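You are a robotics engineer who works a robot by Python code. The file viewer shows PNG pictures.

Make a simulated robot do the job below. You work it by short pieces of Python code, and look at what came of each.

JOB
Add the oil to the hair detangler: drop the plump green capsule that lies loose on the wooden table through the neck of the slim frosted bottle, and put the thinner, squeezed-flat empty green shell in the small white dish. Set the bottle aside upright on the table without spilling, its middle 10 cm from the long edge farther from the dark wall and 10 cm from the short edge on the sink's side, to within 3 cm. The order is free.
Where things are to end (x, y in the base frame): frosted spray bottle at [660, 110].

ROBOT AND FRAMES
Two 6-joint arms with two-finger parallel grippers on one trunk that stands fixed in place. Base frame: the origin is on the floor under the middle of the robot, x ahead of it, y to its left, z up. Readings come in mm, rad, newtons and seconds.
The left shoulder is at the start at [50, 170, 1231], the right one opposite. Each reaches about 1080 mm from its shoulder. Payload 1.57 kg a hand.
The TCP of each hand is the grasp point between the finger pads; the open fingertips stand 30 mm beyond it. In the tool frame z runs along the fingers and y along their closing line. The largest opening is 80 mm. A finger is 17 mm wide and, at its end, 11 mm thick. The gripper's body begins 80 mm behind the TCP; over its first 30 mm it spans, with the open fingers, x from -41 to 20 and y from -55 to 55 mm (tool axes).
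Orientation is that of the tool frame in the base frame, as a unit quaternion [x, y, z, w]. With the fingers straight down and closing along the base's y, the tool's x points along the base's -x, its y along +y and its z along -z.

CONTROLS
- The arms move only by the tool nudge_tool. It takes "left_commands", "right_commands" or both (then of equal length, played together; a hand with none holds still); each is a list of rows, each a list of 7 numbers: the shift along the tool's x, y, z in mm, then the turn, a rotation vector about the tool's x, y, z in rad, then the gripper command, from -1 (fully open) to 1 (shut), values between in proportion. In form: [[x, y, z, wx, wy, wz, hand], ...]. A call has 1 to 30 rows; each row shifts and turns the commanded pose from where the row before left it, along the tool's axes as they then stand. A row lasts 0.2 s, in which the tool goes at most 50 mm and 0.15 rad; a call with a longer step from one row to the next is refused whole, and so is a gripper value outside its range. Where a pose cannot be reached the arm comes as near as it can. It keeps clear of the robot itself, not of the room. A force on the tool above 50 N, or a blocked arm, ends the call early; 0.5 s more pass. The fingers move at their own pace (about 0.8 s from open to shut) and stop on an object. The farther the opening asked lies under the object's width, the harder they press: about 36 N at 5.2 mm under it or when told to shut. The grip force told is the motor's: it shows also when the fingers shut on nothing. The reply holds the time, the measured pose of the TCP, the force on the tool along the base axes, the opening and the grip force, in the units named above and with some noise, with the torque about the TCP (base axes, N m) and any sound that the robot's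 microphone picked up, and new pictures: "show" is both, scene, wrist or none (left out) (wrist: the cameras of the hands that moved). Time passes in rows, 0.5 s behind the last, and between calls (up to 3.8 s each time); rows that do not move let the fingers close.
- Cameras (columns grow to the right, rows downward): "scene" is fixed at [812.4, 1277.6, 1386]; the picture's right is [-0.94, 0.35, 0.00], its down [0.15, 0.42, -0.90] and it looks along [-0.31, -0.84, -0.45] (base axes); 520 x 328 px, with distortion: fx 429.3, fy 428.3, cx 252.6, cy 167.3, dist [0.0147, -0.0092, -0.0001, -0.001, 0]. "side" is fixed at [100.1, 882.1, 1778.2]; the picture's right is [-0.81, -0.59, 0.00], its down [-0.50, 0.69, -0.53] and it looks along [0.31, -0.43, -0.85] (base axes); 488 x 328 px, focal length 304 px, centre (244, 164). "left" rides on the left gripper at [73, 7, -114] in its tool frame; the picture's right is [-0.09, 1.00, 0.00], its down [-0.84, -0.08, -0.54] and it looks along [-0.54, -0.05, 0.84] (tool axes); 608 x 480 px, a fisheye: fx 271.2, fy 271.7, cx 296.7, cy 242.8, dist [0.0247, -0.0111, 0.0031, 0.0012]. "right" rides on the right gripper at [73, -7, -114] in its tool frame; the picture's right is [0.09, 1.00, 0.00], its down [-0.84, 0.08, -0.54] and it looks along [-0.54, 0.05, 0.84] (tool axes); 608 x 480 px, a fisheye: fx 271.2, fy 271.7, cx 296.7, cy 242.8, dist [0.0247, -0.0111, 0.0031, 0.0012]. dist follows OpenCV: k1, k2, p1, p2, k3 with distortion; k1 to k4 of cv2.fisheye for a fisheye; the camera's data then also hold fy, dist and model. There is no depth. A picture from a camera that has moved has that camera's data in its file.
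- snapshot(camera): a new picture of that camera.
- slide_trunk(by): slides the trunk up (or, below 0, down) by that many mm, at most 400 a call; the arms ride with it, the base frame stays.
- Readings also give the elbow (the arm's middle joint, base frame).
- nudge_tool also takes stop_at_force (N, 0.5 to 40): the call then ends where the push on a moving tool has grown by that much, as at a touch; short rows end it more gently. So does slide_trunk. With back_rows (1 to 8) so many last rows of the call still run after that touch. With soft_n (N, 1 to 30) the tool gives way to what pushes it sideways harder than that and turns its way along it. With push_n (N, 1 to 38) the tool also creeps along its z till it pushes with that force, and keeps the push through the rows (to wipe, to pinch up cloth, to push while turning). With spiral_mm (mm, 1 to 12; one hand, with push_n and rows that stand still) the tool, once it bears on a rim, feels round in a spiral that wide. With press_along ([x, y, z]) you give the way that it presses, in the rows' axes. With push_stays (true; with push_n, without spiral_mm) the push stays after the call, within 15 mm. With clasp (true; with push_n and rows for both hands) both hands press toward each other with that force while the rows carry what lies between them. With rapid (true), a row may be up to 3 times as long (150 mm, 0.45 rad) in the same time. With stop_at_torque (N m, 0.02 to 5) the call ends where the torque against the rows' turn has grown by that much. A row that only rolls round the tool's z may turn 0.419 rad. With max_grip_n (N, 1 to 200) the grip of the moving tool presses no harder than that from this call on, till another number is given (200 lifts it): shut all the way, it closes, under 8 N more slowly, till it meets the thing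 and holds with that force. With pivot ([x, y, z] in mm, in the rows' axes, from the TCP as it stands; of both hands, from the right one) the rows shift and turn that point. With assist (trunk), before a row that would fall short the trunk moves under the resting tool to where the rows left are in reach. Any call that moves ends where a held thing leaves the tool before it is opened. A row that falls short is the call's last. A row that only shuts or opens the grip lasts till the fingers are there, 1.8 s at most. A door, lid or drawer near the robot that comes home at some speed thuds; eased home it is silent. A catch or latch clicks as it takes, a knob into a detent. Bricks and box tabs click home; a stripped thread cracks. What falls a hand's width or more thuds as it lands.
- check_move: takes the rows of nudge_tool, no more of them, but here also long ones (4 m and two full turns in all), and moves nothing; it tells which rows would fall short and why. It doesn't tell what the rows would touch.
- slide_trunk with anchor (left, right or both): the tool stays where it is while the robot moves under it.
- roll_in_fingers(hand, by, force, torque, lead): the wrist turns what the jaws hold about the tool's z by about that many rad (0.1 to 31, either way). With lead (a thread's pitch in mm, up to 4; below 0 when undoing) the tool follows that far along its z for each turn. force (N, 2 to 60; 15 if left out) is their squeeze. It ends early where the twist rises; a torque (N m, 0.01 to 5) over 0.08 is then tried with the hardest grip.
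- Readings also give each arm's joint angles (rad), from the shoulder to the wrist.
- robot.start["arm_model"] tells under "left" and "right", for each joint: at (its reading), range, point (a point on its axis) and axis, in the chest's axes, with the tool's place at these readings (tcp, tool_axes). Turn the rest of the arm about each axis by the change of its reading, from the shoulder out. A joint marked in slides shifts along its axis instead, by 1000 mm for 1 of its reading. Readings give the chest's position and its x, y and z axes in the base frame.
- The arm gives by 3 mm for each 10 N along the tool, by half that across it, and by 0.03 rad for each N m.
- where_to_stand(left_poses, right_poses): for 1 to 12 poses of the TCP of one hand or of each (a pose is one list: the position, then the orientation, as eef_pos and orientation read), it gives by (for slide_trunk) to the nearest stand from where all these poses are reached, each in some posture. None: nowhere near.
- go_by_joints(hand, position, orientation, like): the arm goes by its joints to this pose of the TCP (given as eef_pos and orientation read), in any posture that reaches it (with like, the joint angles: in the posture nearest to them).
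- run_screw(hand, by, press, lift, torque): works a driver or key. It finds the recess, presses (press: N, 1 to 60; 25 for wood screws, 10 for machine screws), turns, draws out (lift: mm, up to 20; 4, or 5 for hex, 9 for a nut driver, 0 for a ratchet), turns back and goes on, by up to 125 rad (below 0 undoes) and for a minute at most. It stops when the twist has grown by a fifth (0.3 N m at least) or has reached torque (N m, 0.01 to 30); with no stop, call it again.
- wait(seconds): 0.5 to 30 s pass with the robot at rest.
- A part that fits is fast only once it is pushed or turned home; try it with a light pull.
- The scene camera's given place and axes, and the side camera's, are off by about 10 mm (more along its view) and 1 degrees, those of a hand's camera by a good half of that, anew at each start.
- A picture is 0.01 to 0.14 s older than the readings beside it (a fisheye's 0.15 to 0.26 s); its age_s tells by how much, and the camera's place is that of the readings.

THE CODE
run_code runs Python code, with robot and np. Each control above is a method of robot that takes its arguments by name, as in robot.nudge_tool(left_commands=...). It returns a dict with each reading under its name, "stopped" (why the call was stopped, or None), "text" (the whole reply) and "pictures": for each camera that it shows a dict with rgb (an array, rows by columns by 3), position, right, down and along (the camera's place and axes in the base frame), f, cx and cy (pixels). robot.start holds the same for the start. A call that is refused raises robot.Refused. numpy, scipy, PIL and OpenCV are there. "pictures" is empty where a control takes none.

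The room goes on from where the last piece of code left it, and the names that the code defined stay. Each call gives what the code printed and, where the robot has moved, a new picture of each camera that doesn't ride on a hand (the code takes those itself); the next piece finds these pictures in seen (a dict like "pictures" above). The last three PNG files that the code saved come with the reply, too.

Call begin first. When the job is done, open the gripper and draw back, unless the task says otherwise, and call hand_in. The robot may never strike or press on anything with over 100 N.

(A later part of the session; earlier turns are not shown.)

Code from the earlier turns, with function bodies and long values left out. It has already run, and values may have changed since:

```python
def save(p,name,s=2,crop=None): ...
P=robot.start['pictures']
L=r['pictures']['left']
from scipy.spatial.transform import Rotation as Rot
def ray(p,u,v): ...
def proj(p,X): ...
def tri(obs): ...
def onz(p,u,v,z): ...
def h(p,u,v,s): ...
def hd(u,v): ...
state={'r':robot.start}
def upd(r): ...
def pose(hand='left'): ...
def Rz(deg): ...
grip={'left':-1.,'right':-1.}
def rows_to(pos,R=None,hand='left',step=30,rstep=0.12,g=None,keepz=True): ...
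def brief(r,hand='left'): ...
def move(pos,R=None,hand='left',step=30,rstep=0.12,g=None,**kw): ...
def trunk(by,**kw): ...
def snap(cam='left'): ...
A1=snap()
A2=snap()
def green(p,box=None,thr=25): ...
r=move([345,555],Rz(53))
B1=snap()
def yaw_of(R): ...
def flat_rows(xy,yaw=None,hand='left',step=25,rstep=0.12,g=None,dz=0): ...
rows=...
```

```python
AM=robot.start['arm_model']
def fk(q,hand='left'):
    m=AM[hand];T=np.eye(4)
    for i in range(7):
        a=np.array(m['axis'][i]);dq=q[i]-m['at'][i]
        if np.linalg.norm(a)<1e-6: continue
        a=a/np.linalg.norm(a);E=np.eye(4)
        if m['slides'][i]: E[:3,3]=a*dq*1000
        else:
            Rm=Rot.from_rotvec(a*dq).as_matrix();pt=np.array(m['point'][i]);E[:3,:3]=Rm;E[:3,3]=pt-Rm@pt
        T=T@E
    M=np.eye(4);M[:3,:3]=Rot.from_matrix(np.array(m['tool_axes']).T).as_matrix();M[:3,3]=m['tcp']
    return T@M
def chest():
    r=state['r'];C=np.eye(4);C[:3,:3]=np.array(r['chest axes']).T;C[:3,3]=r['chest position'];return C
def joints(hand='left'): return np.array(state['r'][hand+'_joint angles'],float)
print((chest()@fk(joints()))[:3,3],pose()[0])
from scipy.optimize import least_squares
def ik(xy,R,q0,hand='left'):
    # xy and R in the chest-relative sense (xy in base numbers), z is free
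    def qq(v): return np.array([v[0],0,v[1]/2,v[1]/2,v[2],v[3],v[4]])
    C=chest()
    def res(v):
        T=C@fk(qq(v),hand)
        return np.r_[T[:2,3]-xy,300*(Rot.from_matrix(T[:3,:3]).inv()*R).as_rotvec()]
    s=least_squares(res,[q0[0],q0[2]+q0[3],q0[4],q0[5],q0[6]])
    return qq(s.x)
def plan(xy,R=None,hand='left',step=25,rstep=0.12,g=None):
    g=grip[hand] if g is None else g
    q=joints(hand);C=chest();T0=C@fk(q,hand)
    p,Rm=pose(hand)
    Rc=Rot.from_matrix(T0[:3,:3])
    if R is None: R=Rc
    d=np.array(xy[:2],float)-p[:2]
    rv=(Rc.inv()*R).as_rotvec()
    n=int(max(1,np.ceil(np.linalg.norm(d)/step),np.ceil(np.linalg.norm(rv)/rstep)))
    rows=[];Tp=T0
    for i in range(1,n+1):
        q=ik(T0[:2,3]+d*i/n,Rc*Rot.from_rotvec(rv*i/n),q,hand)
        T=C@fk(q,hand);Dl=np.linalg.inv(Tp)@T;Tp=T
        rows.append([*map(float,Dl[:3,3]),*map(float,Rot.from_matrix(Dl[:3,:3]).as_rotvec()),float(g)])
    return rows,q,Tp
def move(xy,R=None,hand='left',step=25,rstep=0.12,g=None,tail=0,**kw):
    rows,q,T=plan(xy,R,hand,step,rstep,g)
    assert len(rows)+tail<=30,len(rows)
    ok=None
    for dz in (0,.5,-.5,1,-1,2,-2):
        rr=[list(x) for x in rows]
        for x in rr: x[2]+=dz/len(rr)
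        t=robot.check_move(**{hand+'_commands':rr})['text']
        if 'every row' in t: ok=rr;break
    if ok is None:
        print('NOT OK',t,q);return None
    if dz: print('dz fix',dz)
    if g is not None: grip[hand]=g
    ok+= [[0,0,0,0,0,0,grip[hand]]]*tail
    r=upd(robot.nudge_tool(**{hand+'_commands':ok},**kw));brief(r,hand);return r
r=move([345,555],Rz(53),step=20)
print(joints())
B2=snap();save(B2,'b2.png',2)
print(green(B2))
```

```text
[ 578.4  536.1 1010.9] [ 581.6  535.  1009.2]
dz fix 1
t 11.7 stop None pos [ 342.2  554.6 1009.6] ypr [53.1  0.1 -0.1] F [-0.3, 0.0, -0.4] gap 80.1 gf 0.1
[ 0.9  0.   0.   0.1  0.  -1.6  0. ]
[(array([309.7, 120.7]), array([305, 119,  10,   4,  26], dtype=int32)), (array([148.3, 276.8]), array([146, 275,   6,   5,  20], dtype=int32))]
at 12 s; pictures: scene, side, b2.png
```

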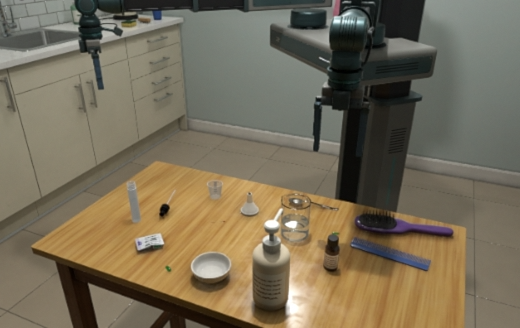

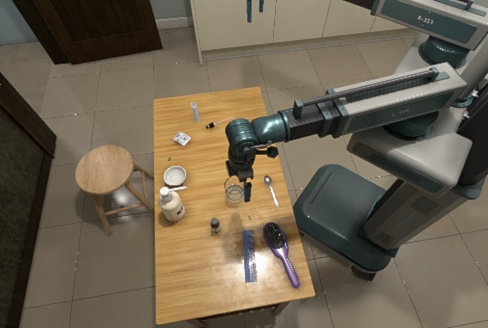

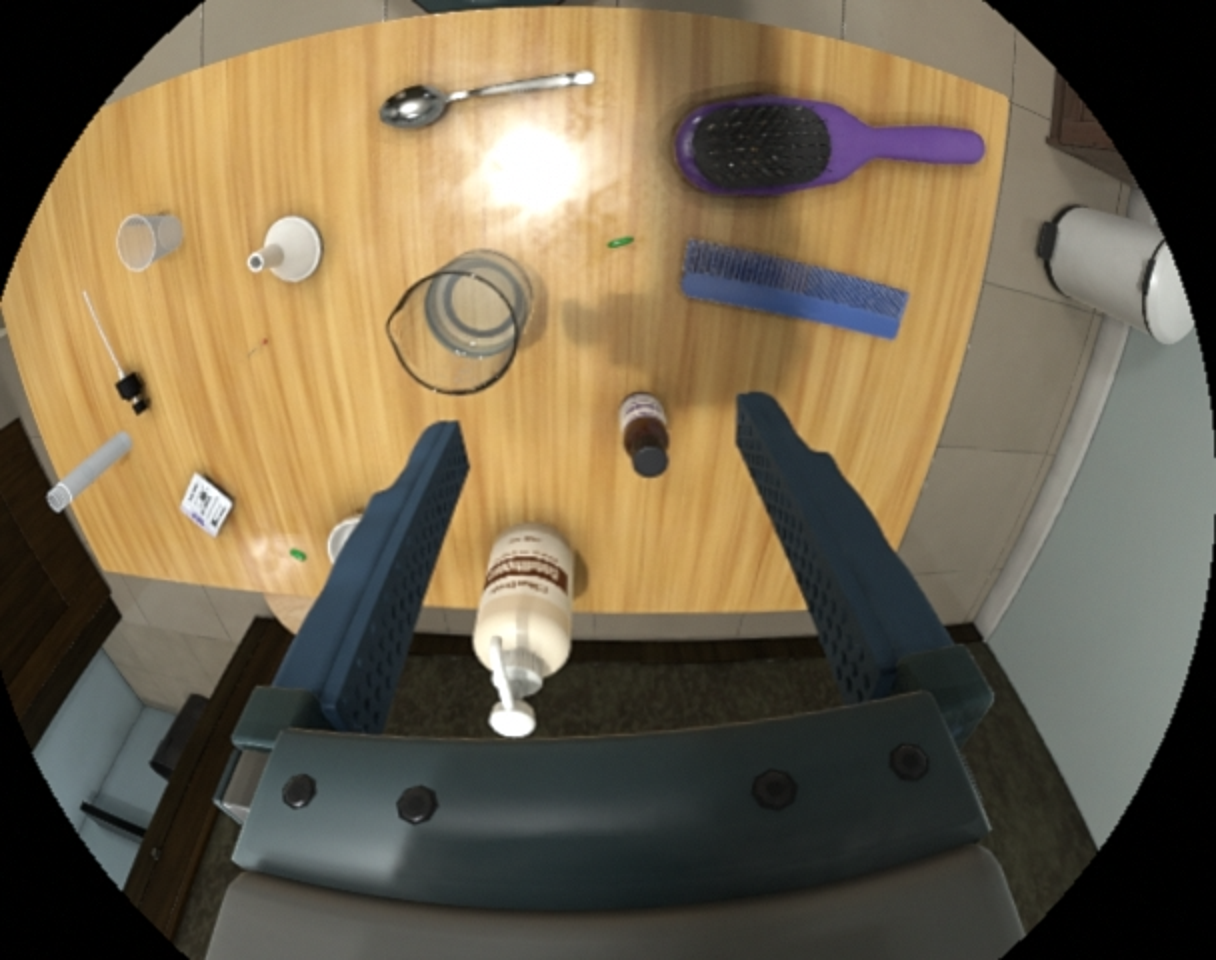

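```python
np.set_printoptions(precision=2,suppress=True,linewidth=150)
views={'L':(L,None),'A1':(A1,None),'A2':(A2,None),'B1':(B1,None),'B2':(B2,None)}
def gblob(p,near,rad=14,thr=0):
    # soft green weight round a pixel: centre, ends
    im=p['rgb'].astype(float);u0,v0=int(round(near[0])),int(round(near[1]))
    sub=im[max(v0-rad,0):v0+rad+1,max(u0-rad,0):u0+rad+1]
    gg=(sub[...,1]-sub[...,0])
    bg=np.median(gg);pk=np.percentile(gg[gg>bg+15],70)
    w=np.clip((gg-bg)/(pk-bg),0,1);w[w<0.3]=0
    vv,uu=np.mgrid[:sub.shape[0],:sub.shape[1]];uu=uu+max(u0-rad,0);vv=vv+max(v0-rad,0)
    c=np.array([(w*uu).sum(),(w*vv).sum()])/w.sum()
    X=np.stack([uu-c[0],vv-c[1]],-1).reshape(-1,2);Cv=(X*w.reshape(-1,1)).T@X/w.sum()
    ev,E=np.linalg.eigh(Cv)
    return c,E[:,1],np.sqrt(ev[::-1])
def gpose(p,near,z,rad=14):
    c,e,s=gblob(p,near,rad)
    a=onz(p,*(c+e*s[0]*1.9),z);b=onz(p,*(c-e*s[0]*1.9),z)
    n=np.array([-e[1],e[0]]);w=np.linalg.norm(onz(p,*(c+n*s[1]*1.9),z)-onz(p,*(c-n*s[1]*1.9),z))
    return onz(p,*c,z),np.degrees(np.arctan2(*(a-b)[[1,0]]))%180,np.linalg.norm(a-b),w
print(gpose(B2,(310,121),764));print(gpose(A2,(312,161),765))
r=move([335,540],Rz(-20),g=0.25)
B3=snap();save(B3,'b3.png',2);print(green(B3))
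```

```text
(array([310.44, 544.34, 764.  ]), np.float64(154.05529930613883), np.float64(16.898187341496143), np.float64(6.342969851094076))
(array([723.36, 527.91, 765.  ]), np.float64(106.71551930175458), np.float64(16.911802890921212), np.float64(7.5570781127635565))
t 14.3 stop None pos [ 336.1  539.8 1009.1] ypr [-20.04   0.52   0.33] F [-1.0, -0.6, 0.3] gap 30.5 gf 0.1
[(array([295.49, 128.86]), array([294, 124,   4,  11,  35], dtype=int32))]
at 14 s; pictures: scene, side, b3.png
```

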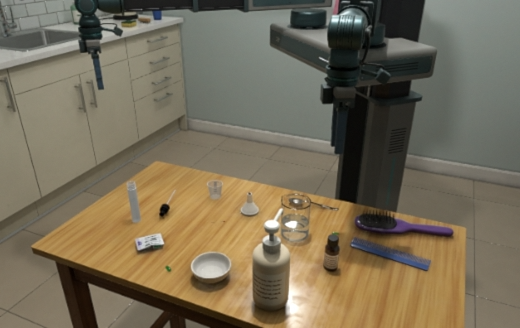

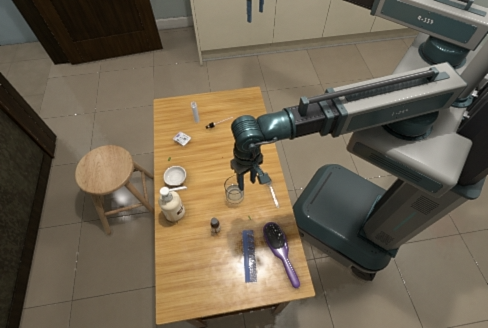

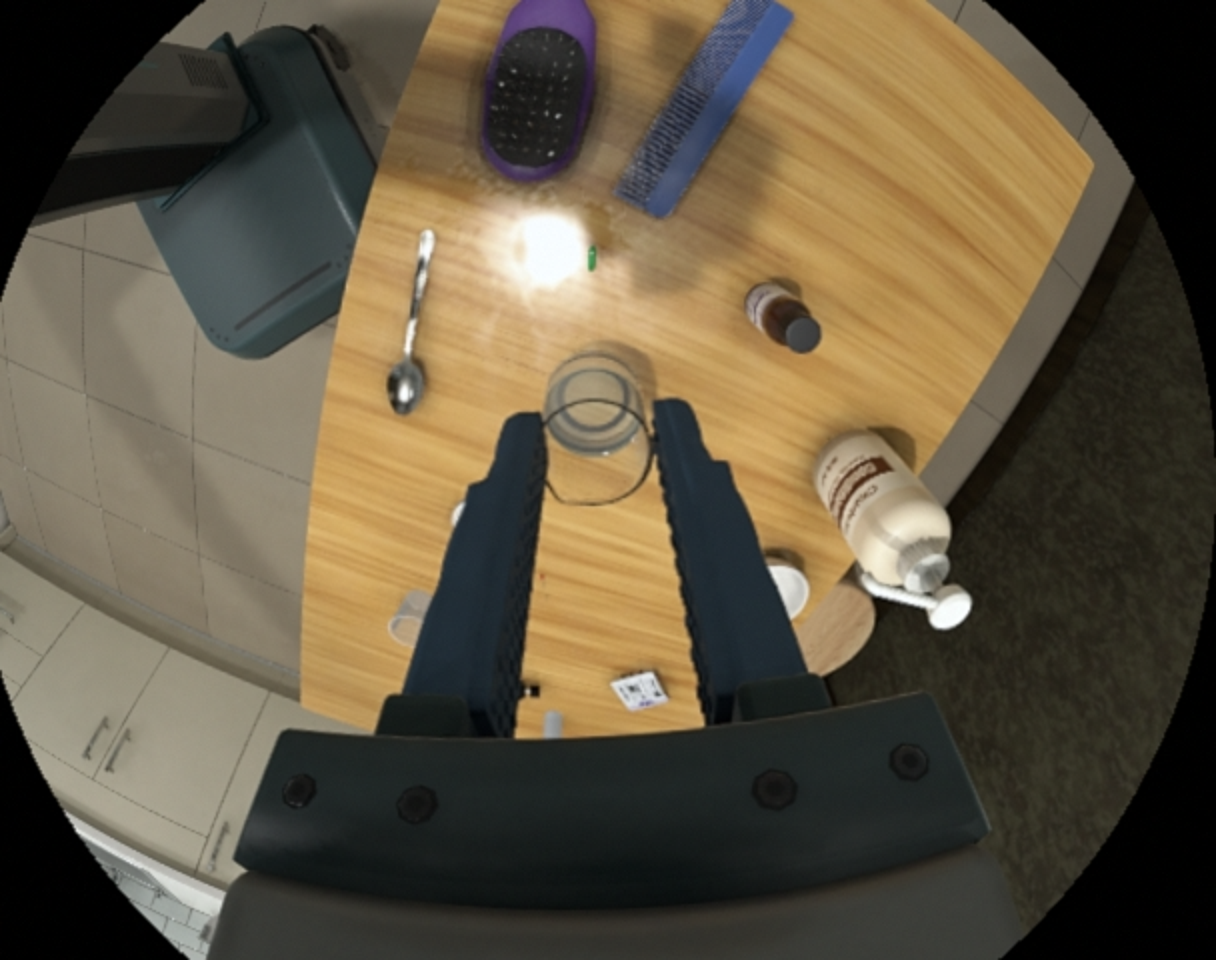

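```python
np.set_printoptions(precision=3,suppress=True,linewidth=150)
print(joints())
print(gpose(B3,(295.5,129),764))
print('glass rim',tri([h(B2,452,332,2),h(B3,598,451,2)]))
print('brown',tri([h(B2,650,461,2),h(B3,803,335,2),h(B1,941,161,2)]))
r=move([315,543],Rz(-24));print(joints())
r=trunk(-130)
B4=snap();save(B4,'b4.png',2);print(green(B4))
c=green(B4)[0][0];print(gpose(B4,c,764));save(B4,'b4c.png',10,(int(c[0]-40),int(c[1]-30),int(c[0]+40),int(c[1]+30)))
```

```text
[ 0.909  0.     0.009  0.058 -0.007 -1.569 -1.258]
(array([312.72 , 538.898, 764.   ]), np.float64(165.61024791059333), np.float64(32.12237892228875), np.float64(22.92136220331615))
glass rim (array([402.057, 508.981, 855.772]), [2.5, 2.5])
brown (array([389.327, 645.666, 832.132]), [9.1, 7.2, 2.9])
t 14.9 stop None pos [ 315.2  543.9 1009.8] ypr [-23.766  -0.089  -0.136] F [0.0, 0.7, -0.4] gap 30.5 gf 0.1
[ 0.956  0.     0.003  0.051  0.002 -1.569 -1.372]
t 16.7 stop None pos [315.2 542.6 878.4] ypr [-23.765   0.024  -0.112] F [1.2, 0.0, -1.5] gap 30.5 gf 0.2
[(array([302.217, 167.594]), array([300, 160,   5,  17,  69], dtype=int32))]
(array([313.588, 548.81 , 764.   ]), np.float64(153.73637520605214), np.float64(16.005667235967408), np.float64(4.895520207948332))
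at 17 s; pictures: scene, side, b4.png, b4c.png
```

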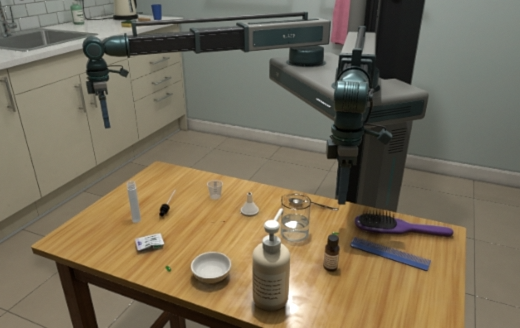

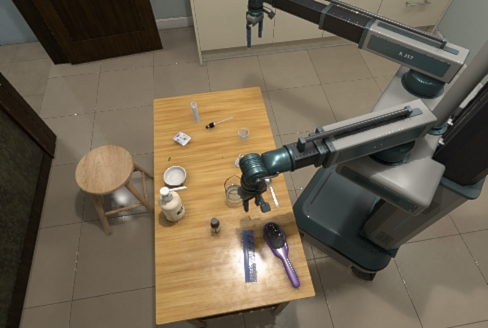

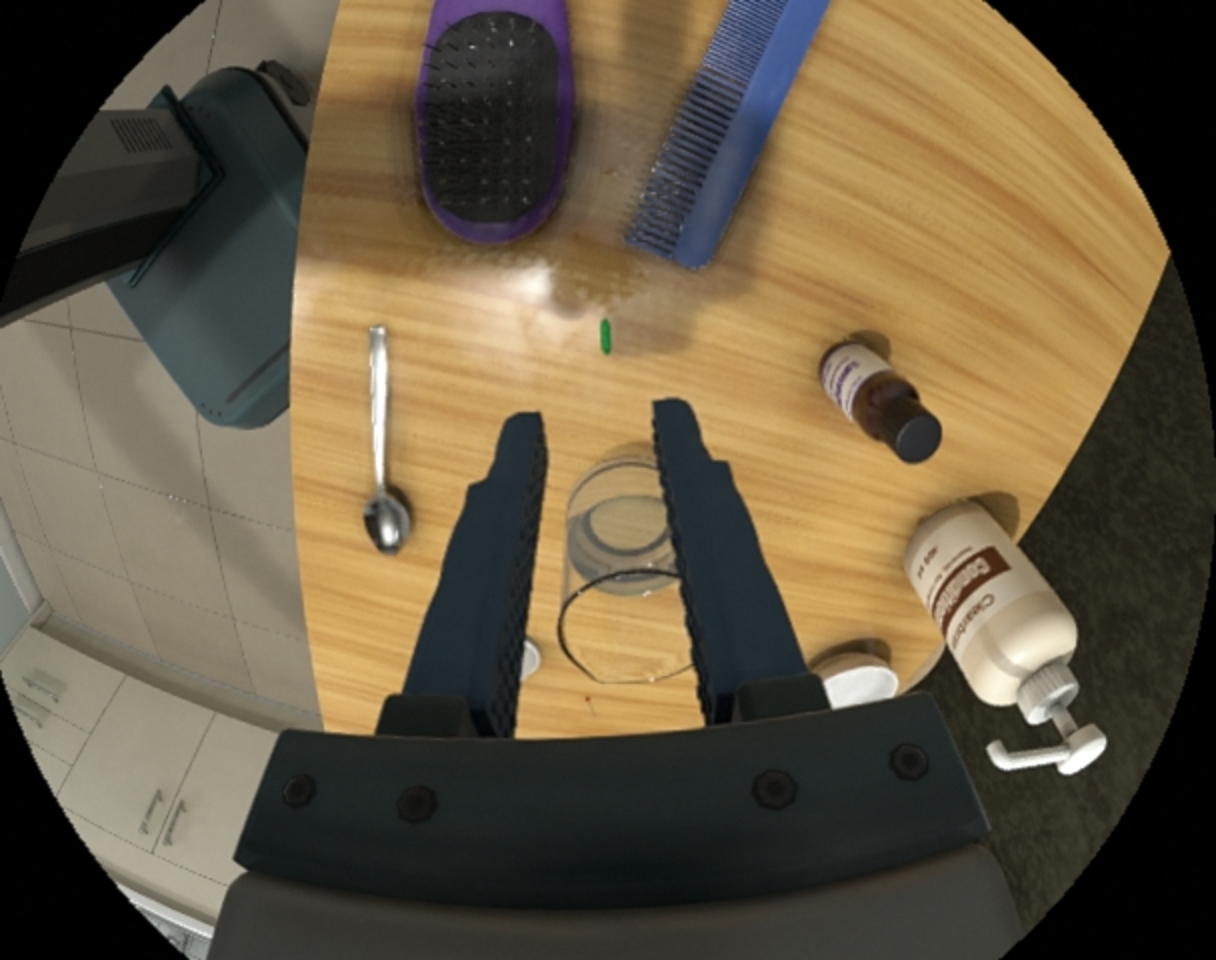

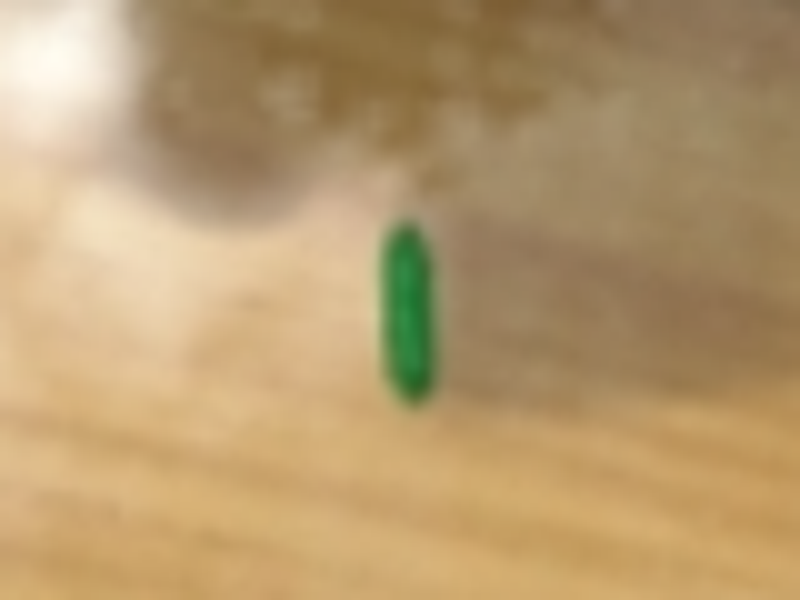

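```python
# nominal camera in tool frame
def camT(p):
    T=np.eye(4);T[:3,0]=p['right'];T[:3,1]=p['down'];T[:3,2]=p['along'];T[:3,3]=p['position'];return T
def toolT(r,hand='left'):
    T=np.eye(4);T[:3,:3]=Rot.from_quat(r[hand+'_orientation']).as_matrix();T[:3,3]=r[hand+'_eef_pos'];return T
NC=np.linalg.inv(toolT(robot.start))@camT(P['left']);print(NC)
def corr(p,dl):
    T=camT(p);E=np.eye(4);E[:3,:3]=Rot.from_rotvec(dl[3:6]).as_matrix();E[:3,3]=dl[:3];T=T@E
    q=dict(p);q['right'],q['down'],q['along'],q['position']=T[:3,0],T[:3,1],T[:3,2],T[:3,3];return q
def hh(p,u,v): return (p,(u+.5)/2-.5,(v+.5)/2-.5)
OB={
'g1':[(L,519.2,99.9),(A1,306.9,133.7),(A2,312.1,161.1),(B1,245.9,218.9),(B2,148.3,276.8)],
'g2':[(B2,309.7,120.7),(B3,295.5,128.9),(B4,302.2,167.6)],
'pin':[hh(B1,435,154),hh(B2,264,342),hh(B3,542,576),hh(B4,588,699)],
'cap':[hh(B1,941,161),hh(B2,650,461),hh(B3,803,335),hh(B4,918,441)],
'c1':[hh(A1,296,502),hh(A2,222,610),hh(B1,228,558)],
'c2':[hh(B1,1106,382),hh(B3,1093,163),hh(B4,1171,252)],
'pump':[hh(A1,1099,161),hh(B1,901,487),hh(B2,513,721),hh(B3,952,609)],
'funnel':[hh(B1,441,18),hh(B2,256,262)],
'tube':[hh(A1,226,48),hh(B1,179,175),hh(B2,84,292)],
'comb':[hh(B2,682,290),hh(B3,661,217),hh(B4,702,267)],
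'dish':[hh(A1,742.5,186),hh(A2,831,198),hh(B1,606,394.5)],
}
def bundle(OB,extra=None,verbose=True):
    names=list(OB);X0=np.array([tri(OB[n])[0] for n in names])
    vs=[]
    for n in names:
        for o in OB[n]:
            if not any(o[0] is v for v in vs): vs.append(o[0])
    vi=lambda p:[i for i,v in enumerate(vs) if v is p][0]
    nv=len(vs)
    def res(x):
        dl=x[:6];e=x[6:6+6*nv].reshape(-1,6);X=x[6+6*nv:].reshape(-1,3)
        cs=[corr(v,dl+e[i]) for i,v in enumerate(vs)]
        out=[dl[:3]/5,dl[3:]/0.01,(e[:,:3]/0.6).ravel(),(e[:,3:]/0.002).ravel()]
        for k,n in enumerate(names):
            for p,u,v in OB[n]: out.append((proj(cs[vi(p)],X[k])-[u,v])/0.6)
        if extra: out.append(extra(dl,dict(zip(names,X))))
        return np.concatenate(out)
    s=least_squares(res,np.r_[np.zeros(6+6*nv),X0.ravel()],loss='soft_l1',x_scale='jac')
    dl=s.x[:6];X=dict(zip(names,s.x[6+6*nv:].reshape(-1,3)))
    cov=np.linalg.inv(s.jac.T@s.jac)
    if verbose:
        print('dl',dl,'sd',np.sqrt(np.diag(cov))[:6],'cost',s.cost)
        for n in names: print(n,X[n],[round(float(np.linalg.norm(proj(corr(p,dl),X[n])-[u,v])),1) for p,u,v in OB[n]])
    return dl,X
DL,XX=bundle(OB)
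TP=dict(P['left']);TP['right'],TP['down'],TP['along'],TP['position']=NC[:3,0],NC[:3,1],NC[:3,2],NC[:3,3]
for dl in (np.zeros(6),DL):
    print([2*proj(corr(TP,dl),x)+.5 for x in ([8.5,-15.25,30],[8.5,15.25,30],[8.5,-40,30],[8.5,40,30],[-8.5,-40,30],[-8.5,40,30])])
```

```text
[[  -0.092   -0.836   -0.54    72.731]
 [   0.996   -0.076   -0.051    7.531]
 [   0.002   -0.543    0.84  -115.54 ]
 [   0.       0.       0.       1.   ]]
dl [-8.274 -9.21  -3.229 -0.012 -0.006  0.017] sd [1.743 4.527 6.261 0.004 0.004 0.003] cost 148.86013808169704
g1 [721.869 518.88  758.464] [0.4, 0.7, 0.6, 1.0, 1.1]
g2 [314.159 539.71  730.586] [0.3, 0.7, 1.5]
pin [557.095 386.261 742.633] [0.2, 1.8, 9.3, 1.4]
cap [388.719 644.859 817.581] [1.7, 0.5, 6.2, 2.9]
c1 [1001.667  321.156  755.418] [0.1, 0.2, 0.2]
c2 [384.164 894.637 815.368] [0.3, 21.9, 34.3]
pump [548.415 671.511 929.937] [0.9, 0.3, 6.1, 2.6]
funnel [477.264 364.251 798.115] [0.5, 0.6]
tube [640.018 202.026 760.171] [0.9, 0.6, 0.6]
comb [306.346 597.92  729.148] [1.3, 2.3, 1.6]
dish [639.24  568.401 779.706] [1.6, 1.2, 0.4]
[array([537.709, 406.022]), array([641.299, 397.32 ]), array([457.236, 414.117]), array([724.602, 391.723]), array([468.54 , 462.535]), array([723.315, 442.34 ])]
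[array([568.27 , 432.097]), array([670.227, 422.335]), array([487.849, 440.677]), array([751.078, 415.488]), array([498.942, 487.02 ]), array([748.99 , 463.587])]
at 17 s; pictures: none, as the robot has not moved
```

```python
def look(cam='left'):
    r=upd(robot.wait(seconds=0.5));p=snap(cam);p['tool']=toolT(r,cam) if cam in('left','right') else None;return p
B5=look();print(green(B5))
r=trunk(-58,stop_at_force=5)
B6=look();save(B6,'b6.png',2);print(green(B6));brief(state['r'])
o=[(p,*green(p)[0][0]) for p in (B5,B6)]
print(tri(o))
for z in (755,760,765): print(onz(*o[0],z),onz(*o[1],z))
```

```text
[(array([302.   , 170.384]), array([300, 162,   5,  17,  73], dtype=int32))]
t 21.6 stop None pos [314.8 542.5 821.4] ypr [-23.765   0.024  -0.112] F [-0.2, 0.7, -0.2] gap 30.5 gf 0.1
[(array([304.5, 194.5]), array([302, 184,   6,  22, 108], dtype=int32))]
t 22.1 stop None pos [314.8 542.5 821.4] ypr [-23.765   0.024  -0.112] F [0.3, 0.6, -0.1] gap 30.5 gf 0.1
(array([323.661, 543.852, 741.032]), [0.6, 0.6])
[319.397 545.193 755.   ] [318.608 546.867 755.   ]
[317.956 545.878 760.   ] [316.715 547.742 760.   ]
[316.514 546.562 765.   ] [314.822 548.617 765.   ]
at 22 s; pictures: scene, side, b6.png
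```

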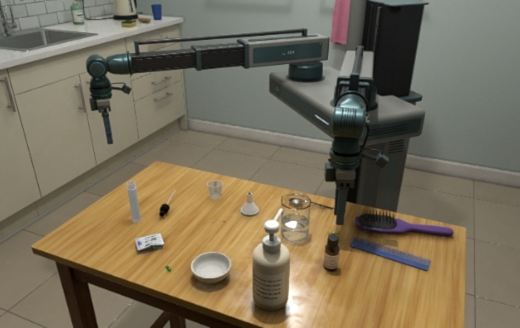

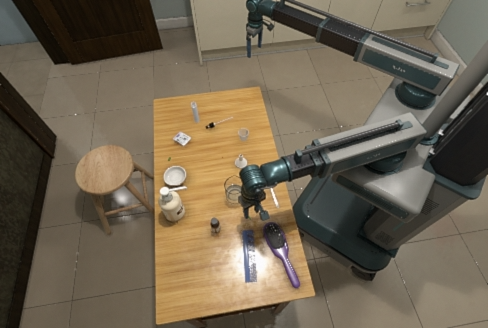

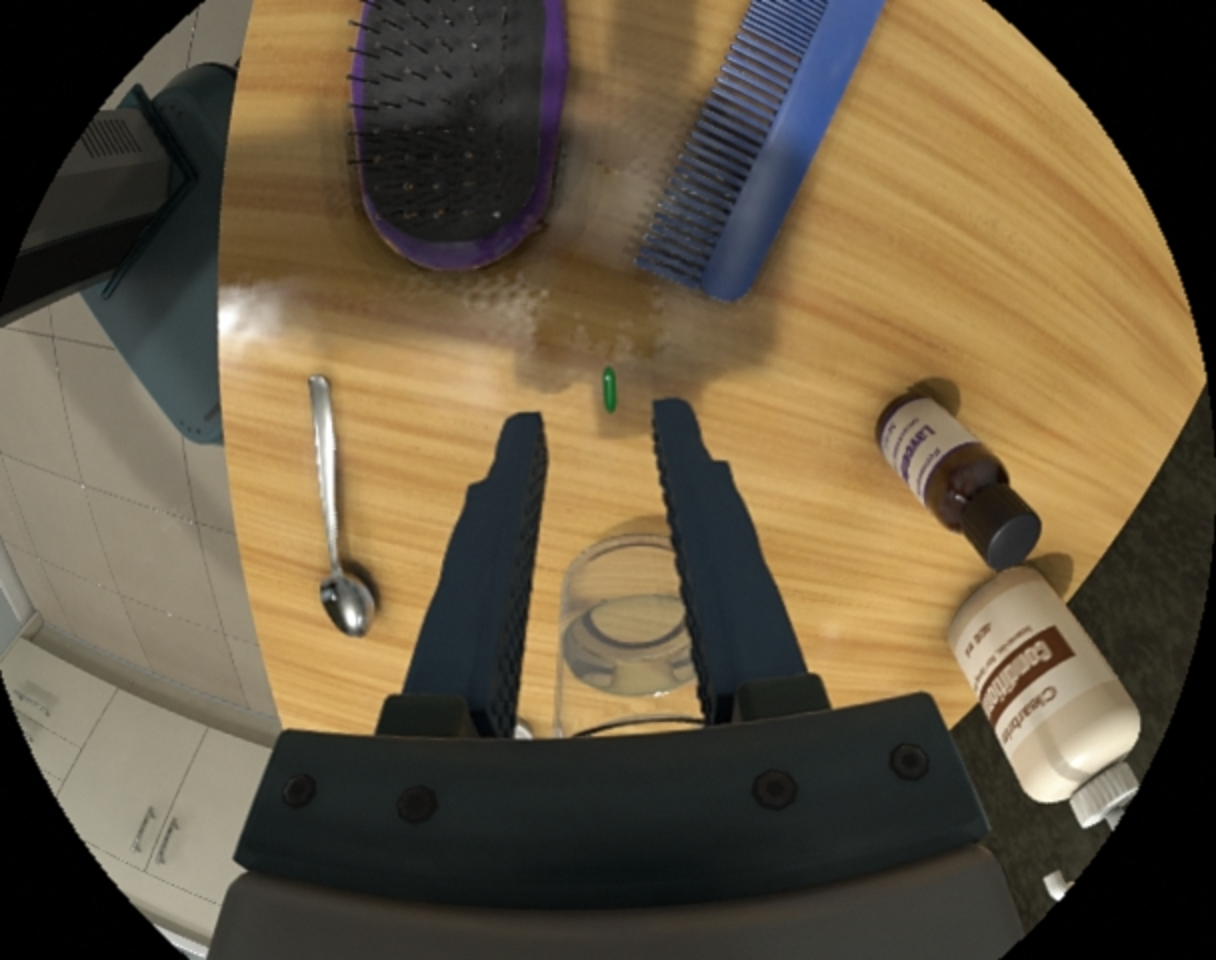

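```python
r=move([317,544.5],Rz(-26),g=0.45,tail=2)
r=trunk(-55,stop_at_force=2.5)
print(r['text'])
B7=look();save(B7,'b7.png',2);print(green(B7));brief(state['r'])
save(B7,'b7c.png',8,(250,160,350,250))
```

```text
t 23.7 stop None pos [316.8 543.2 822.2] ypr [-25.766   0.112   0.026] F [0.9, -0.3, 0.2] gap 22.5 gf 0.0
t 27.0 stop the force on the tool passed its limit at 78 N (the readings are from after the stop); the commanded pose is now the measured one pos [315.5 543.9 780.4] ypr [-25.766   0.112   0.026] F [0.7, 0.6, 7.5] gap 22.3 gf 0.0
time_s: 27.0
left_eef_pos: [315.5, 543.9, 780.4]
left_orientation: [0.223, 0.975, 0.0, -0.001]
left_wrist_force: [0.7, 0.6, 7.5]
left_torque: [-0.03, -0.03, 0.0]
left_finger_gap: 22.3
left_grip_force: 0.0
left_joint angles: [0.956, 0.0, 0.005, 0.052, 0.0, -1.571, -1.407]
left_elbow: [255.3, 459.7, 1003.7]
right_eef_pos: [793.3, -169.9, 780.2]
right_orientation: [0.0, 1.0, 0.0, -0.001]
right_wrist_force: [-0.4, -0.3, 1.0]
right_torque: [0.01, 0.02, -0.01]
right_finger_gap: 80.1
right_grip_force: 0.0
right_joint angles: [0.0, 0.0, 0.148, 0.194, 0.0, -1.573, 0.0]
right_elbow: [688.6, -168.0, 1002.5]
trunk travel left (down, up): [-506.0, 464.0]
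chest position: [0.8, 0.2, 1001.2]
chest axes: [[1.0, 0.0, -0.0009], [0.0, 1.0, -0.0001], [0.0009, 0.0001, 1.0]]
stops so far: 1, the hardest at 78 N
stopped: the force on the tool passed its limit at 78 N (the readings are from after the stop); the commanded pose is now the measured one
[(array([303.692, 221.769]), array([300, 209,   8,  26, 143], dtype=int32))]
t 27.5 stop None pos [315.5 543.9 780.4] ypr [-25.766   0.112   0.026] F [2.5, 0.7, 10.1] gap 22.3 gf 0.1
at 27 s; hardest force stop 78 N; pictures: scene, side, b7.png, b7c.png
```

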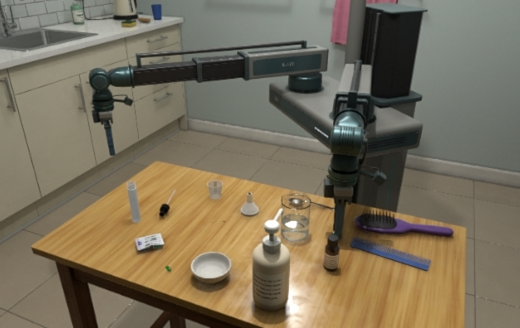

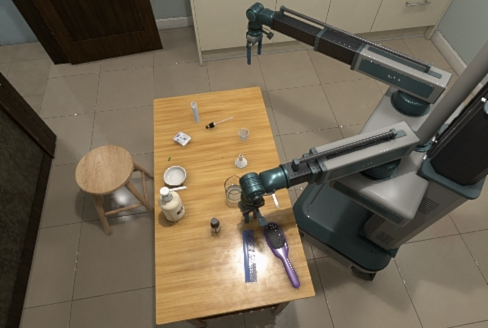

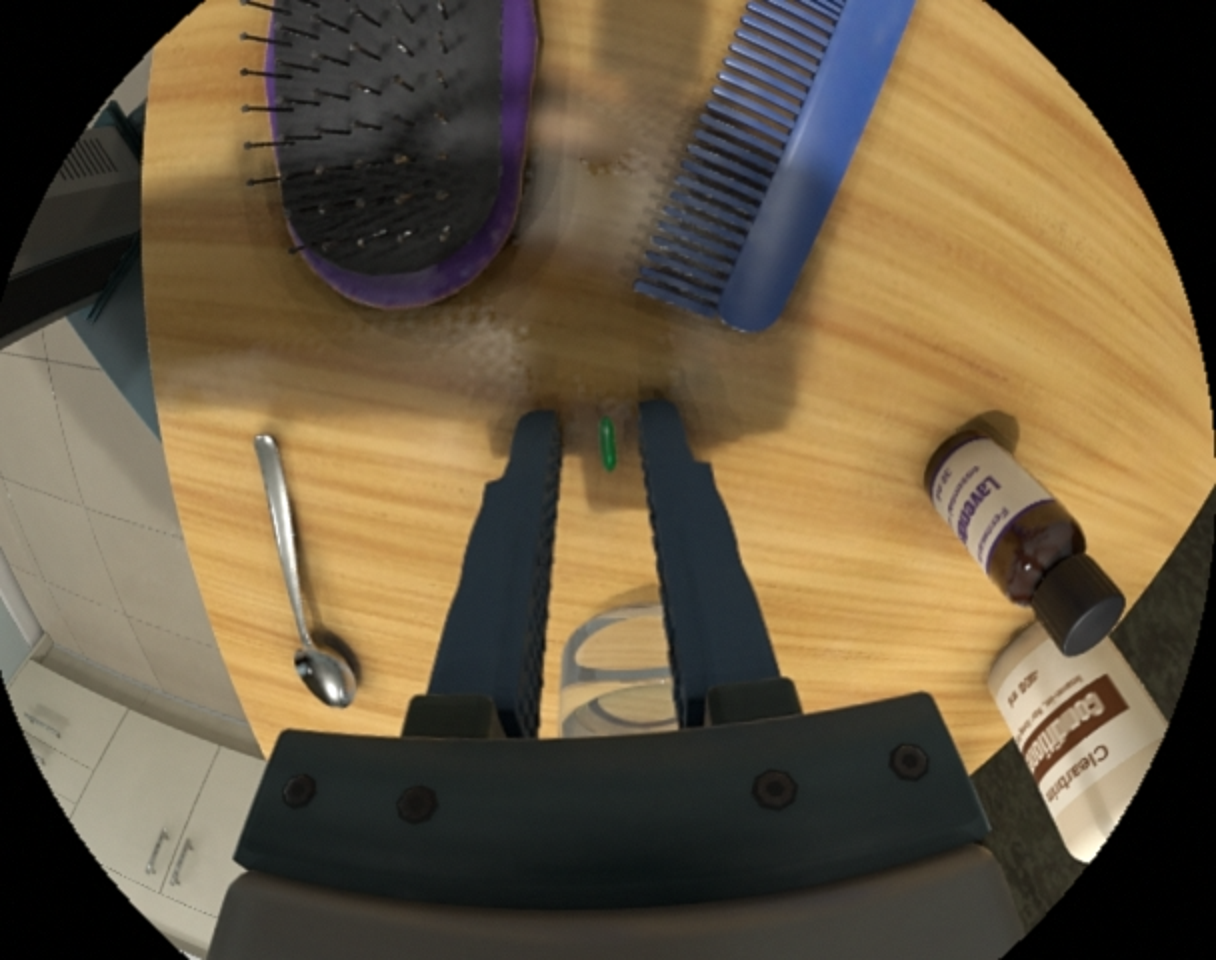

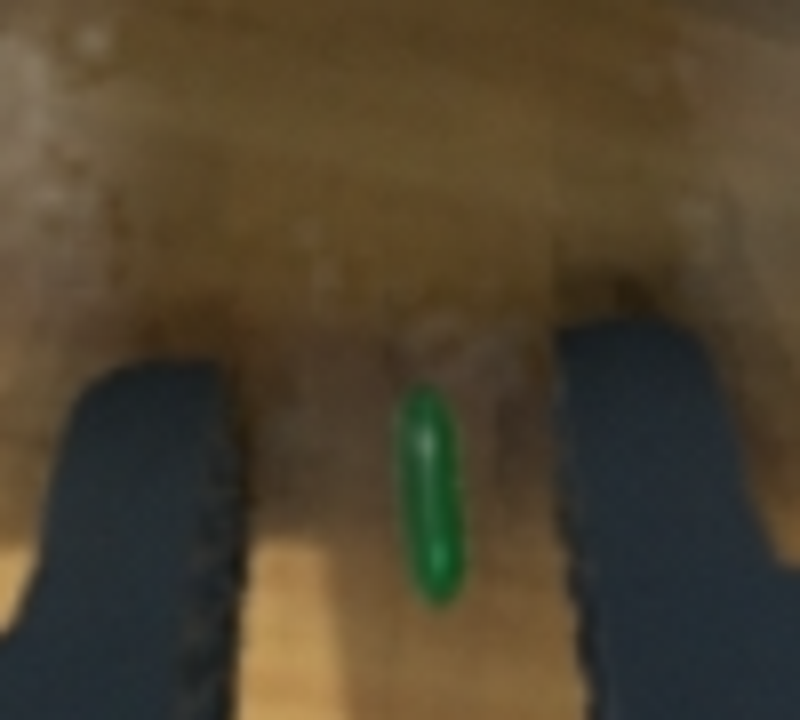

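```python
def tr(by):
    r=upd(robot.slide_trunk(by=float(by)));r=upd(robot.wait(seconds=0.5));brief(r);print('   chest',r['chest position'],r['trunk travel left (down, up)']);return r
r=tr(3)
def tshift(dx,dy,dyaw=0,g=None,**kw):
    p,R=pose();y=yaw_of(R);d=Rz(y).apply([dx,dy,0])
    return move(p[:2]+d[:2],Rz(y+dyaw),g=g,tail=2,**kw)
r=robot.nudge_tool(left_commands=[[-3,1.3,0,0,0,0,grip['left']],[0,0,0,0,0,0,grip['left']],[0,0,0,0,0,0,grip['left']]]);upd(r);brief(r)
B8=look();print(green(B8));save(B8,'b8c.png',8,(250,160,350,250))
```

```text
t 28.7 stop None pos [316.4 543.7 782.7] ypr [-25.766   0.112   0.026] F [-0.3, 0.1, 0.1] gap 22.2 gf 0.0
   chest [1.2, 0.0, 1003.2] [-509.0, 461.0]
t 29.4 stop None pos [318.4 544.3 783.4] ypr [-25.766   0.112   0.026] F [0.5, 0.2, -0.5] gap 22.2 gf 0.1
[(array([300.712, 215.496]), array([297, 203,   8,  26, 139], dtype=int32))]
at 30 s; pictures: scene, side, b8c.png
```

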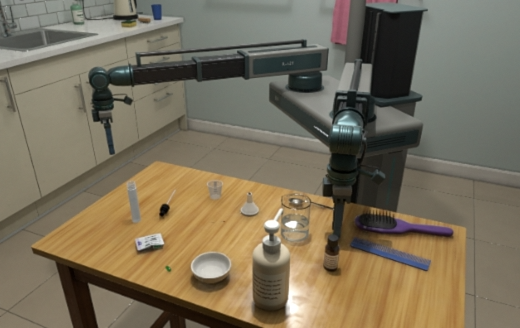

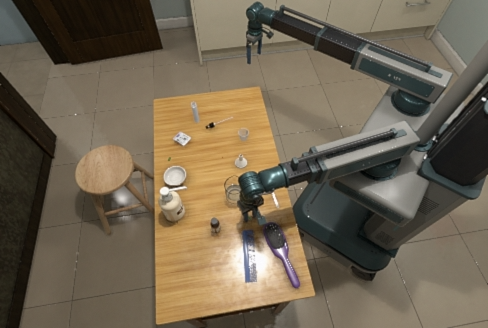

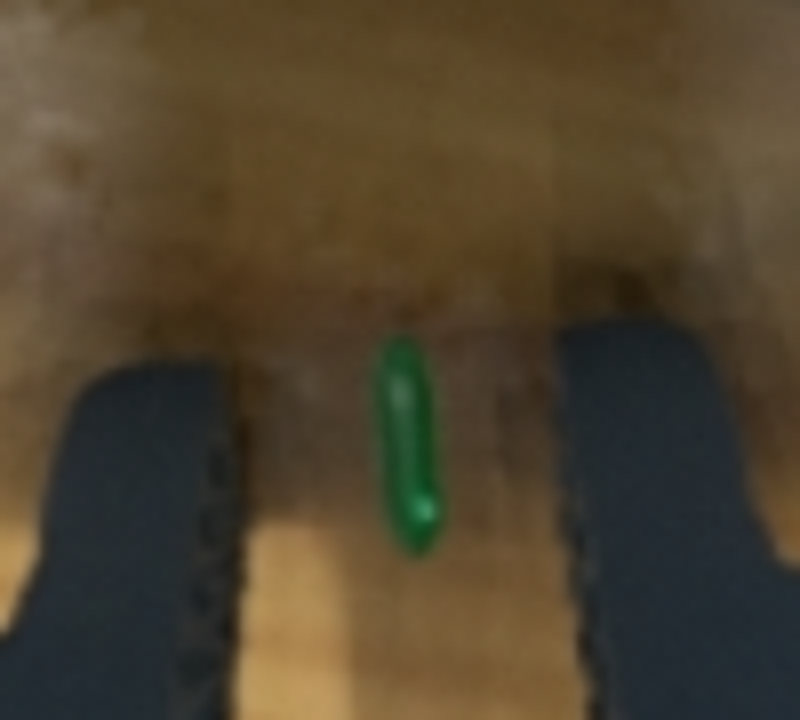

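```python
try:
    r=tr(-1)
    if r['left_wrist_force'][2]<1.5: r=tr(-1)
except robot.Refused as e: print(e)
```

```text
t 31.2 stop None pos [317.3 545.  781.1] ypr [-25.766   0.112   0.026] F [0.4, 0.5, 0.3] gap 22.2 gf 0.1
   chest [1.1, -0.6, 1002.6] [-508.0, 462.0]
t 32.5 stop None pos [317.7 545.3 780.6] ypr [-25.766   0.112   0.026] F [-0.8, -0.1, 0.2] gap 22.2 gf 0.0
   chest [1.1, -0.6, 1002.2] [-507.0, 463.0]
at 33 s; pictures: scene, side
```

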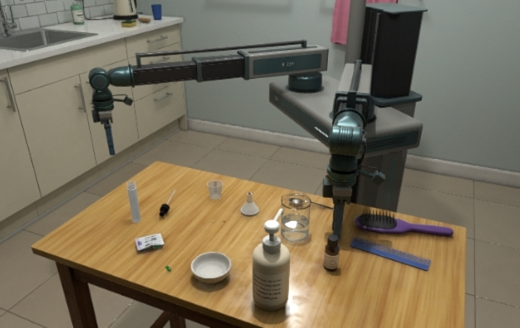

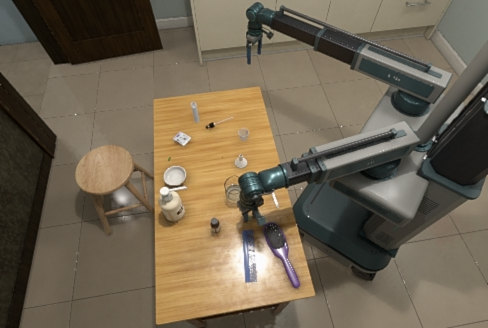

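```python
def setgrip(g,n=3,hand='left',**kw):
    grip[hand]=g
    r=upd(robot.nudge_tool(**{hand+'_commands':[[0,0,0,0,0,0,g]]*n},**kw));brief(r,hand);return r
r=setgrip(0.76,max_grip_n=5)
r=setgrip(1.0,n=8,max_grip_n=5)
B9=look();print(green(B9));save(B9,'b9c.png',8,(250,160,350,250));brief(state['r'])
```

```text
t 34.3 stop None pos [317.3 545.2 780.7] ypr [-25.877   0.386  -0.146] F [0.9, 0.8, 0.1] gap 10.3 gf 0.1
t 36.7 stop None pos [317.7 545.5 780.7] ypr [-25.766   0.112   0.026] F [-0.4, -0.5, -0.6] gap 4.2 gf 5.2
[(array([299.649, 217.586]), array([297, 205,   6,  25, 111], dtype=int32))]
t 37.2 stop None pos [317.7 545.5 780.6] ypr [-25.766   0.112   0.026] F [-0.6, 0.2, -0.1] gap 4.2 gf 5.3
at 37 s; pictures: scene, side, b9c.png
```

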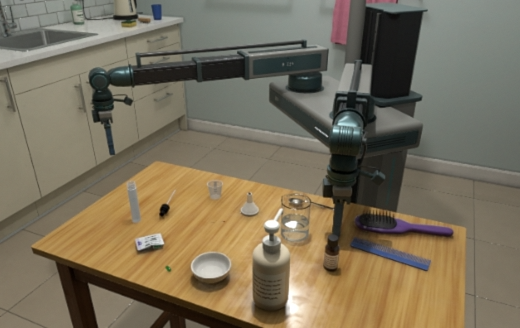

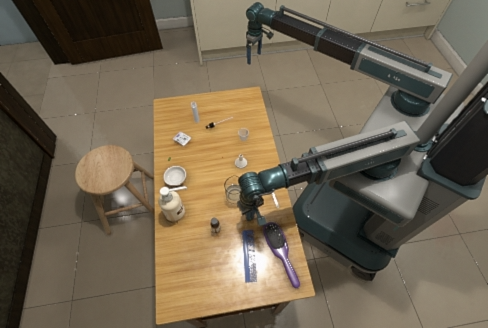

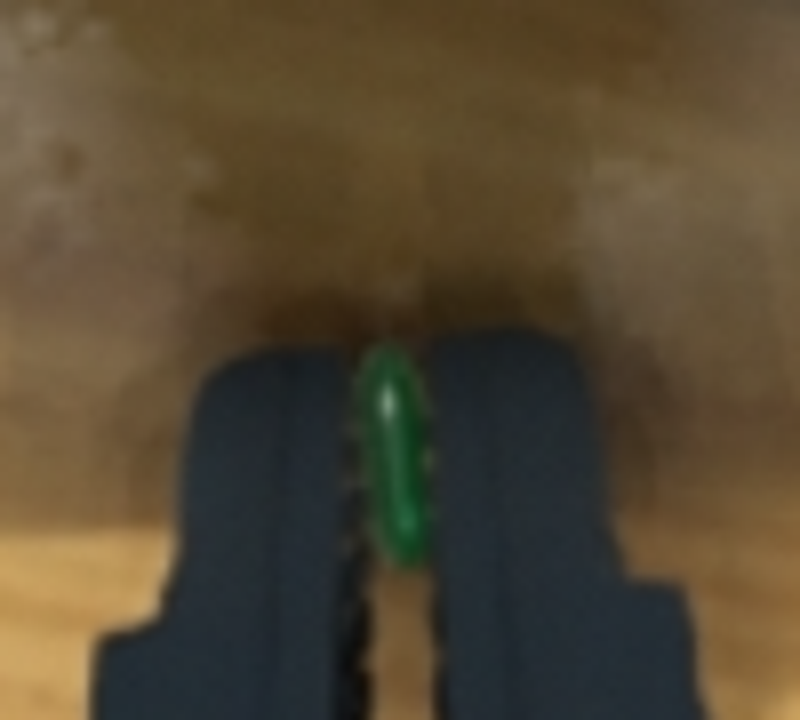

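```python
r=tr(15)
p=look();print(green(p))
if abs(green(p)[0][0][1]-217.6)<2 and state['r']['left_finger_gap']>3:
    r=tr(165)
C1=look();print(green(C1));save(C1,'c1.png',2)
```

```text
t 38.7 stop None pos [317.9 544.  795.4] ypr [-25.766   0.112   0.026] F [0.2, 0.3, -0.5] gap 4.2 gf 5.5
   chest [1.1, 1.9, 1015.5] [-522.0, 448.0]
[(array([299.021, 217.082]), array([296, 205,   7,  25, 146], dtype=int32))]
t 42.1 stop None pos [318.  543.7 961.2] ypr [-25.766   0.112   0.026] F [-0.2, 0.1, 1.0] gap 4.2 gf 5.7
   chest [1.5, -0.9, 1181.1] [-687.0, 283.0]
[(array([299.032, 216.767]), array([295, 204,   9,  27, 189], dtype=int32)), (array([397.2, 336.4]), array([395, 335,   6,   4,  15], dtype=int32))]
at 43 s; pictures: scene, side, c1.png
```

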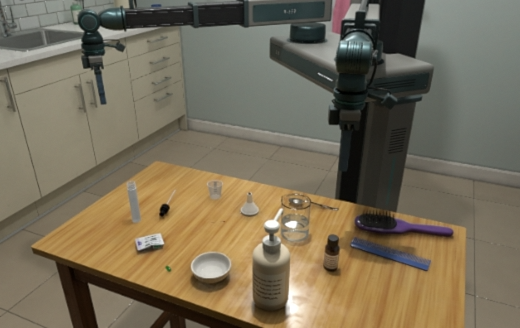

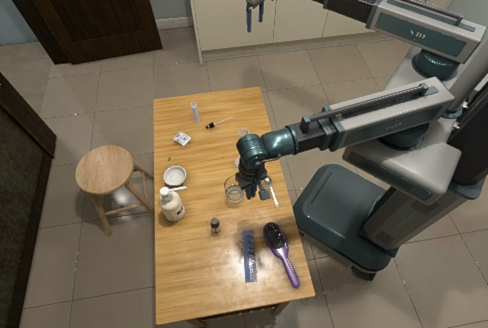

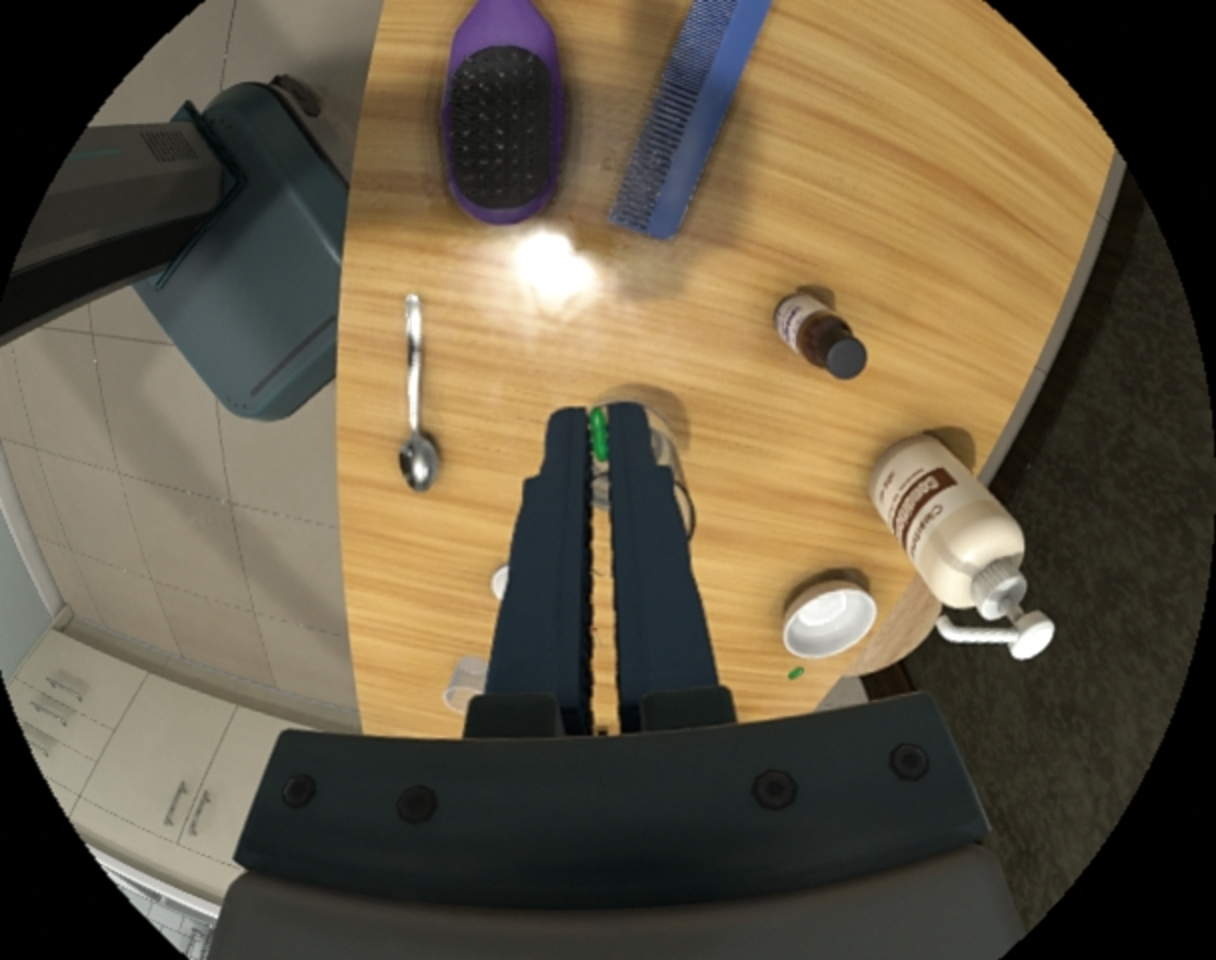

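```python
r=move([420,570],Rz(10),step=20)
C2=look()
r=move([643,572],Rz(34),step=20)
C3=look();save(C3,'c3.png',2);print(green(C3),joints())
```

```text
t 44.2 stop None pos [421.1 572.7 959.9] ypr [ 9.984  0.228 -0.02 ] F [0.0, -0.6, -0.9] gap 4.2 gf 5.7
t 47.6 stop None pos [642.9 570.  960.9] ypr [33.969  0.253  0.043] F [0.2, -0.9, -0.2] gap 4.2 gf 4.7
[(array([237.5, 191.5]), array([232, 189,  12,   6,  56], dtype=int32)), (array([298.815, 216.555]), array([295, 204,   8,  27, 173], dtype=int32))] [ 0.593  0.     0.136  0.178 -0.002 -1.573 -0.002]
at 48 s; pictures: scene, side, c3.png
```

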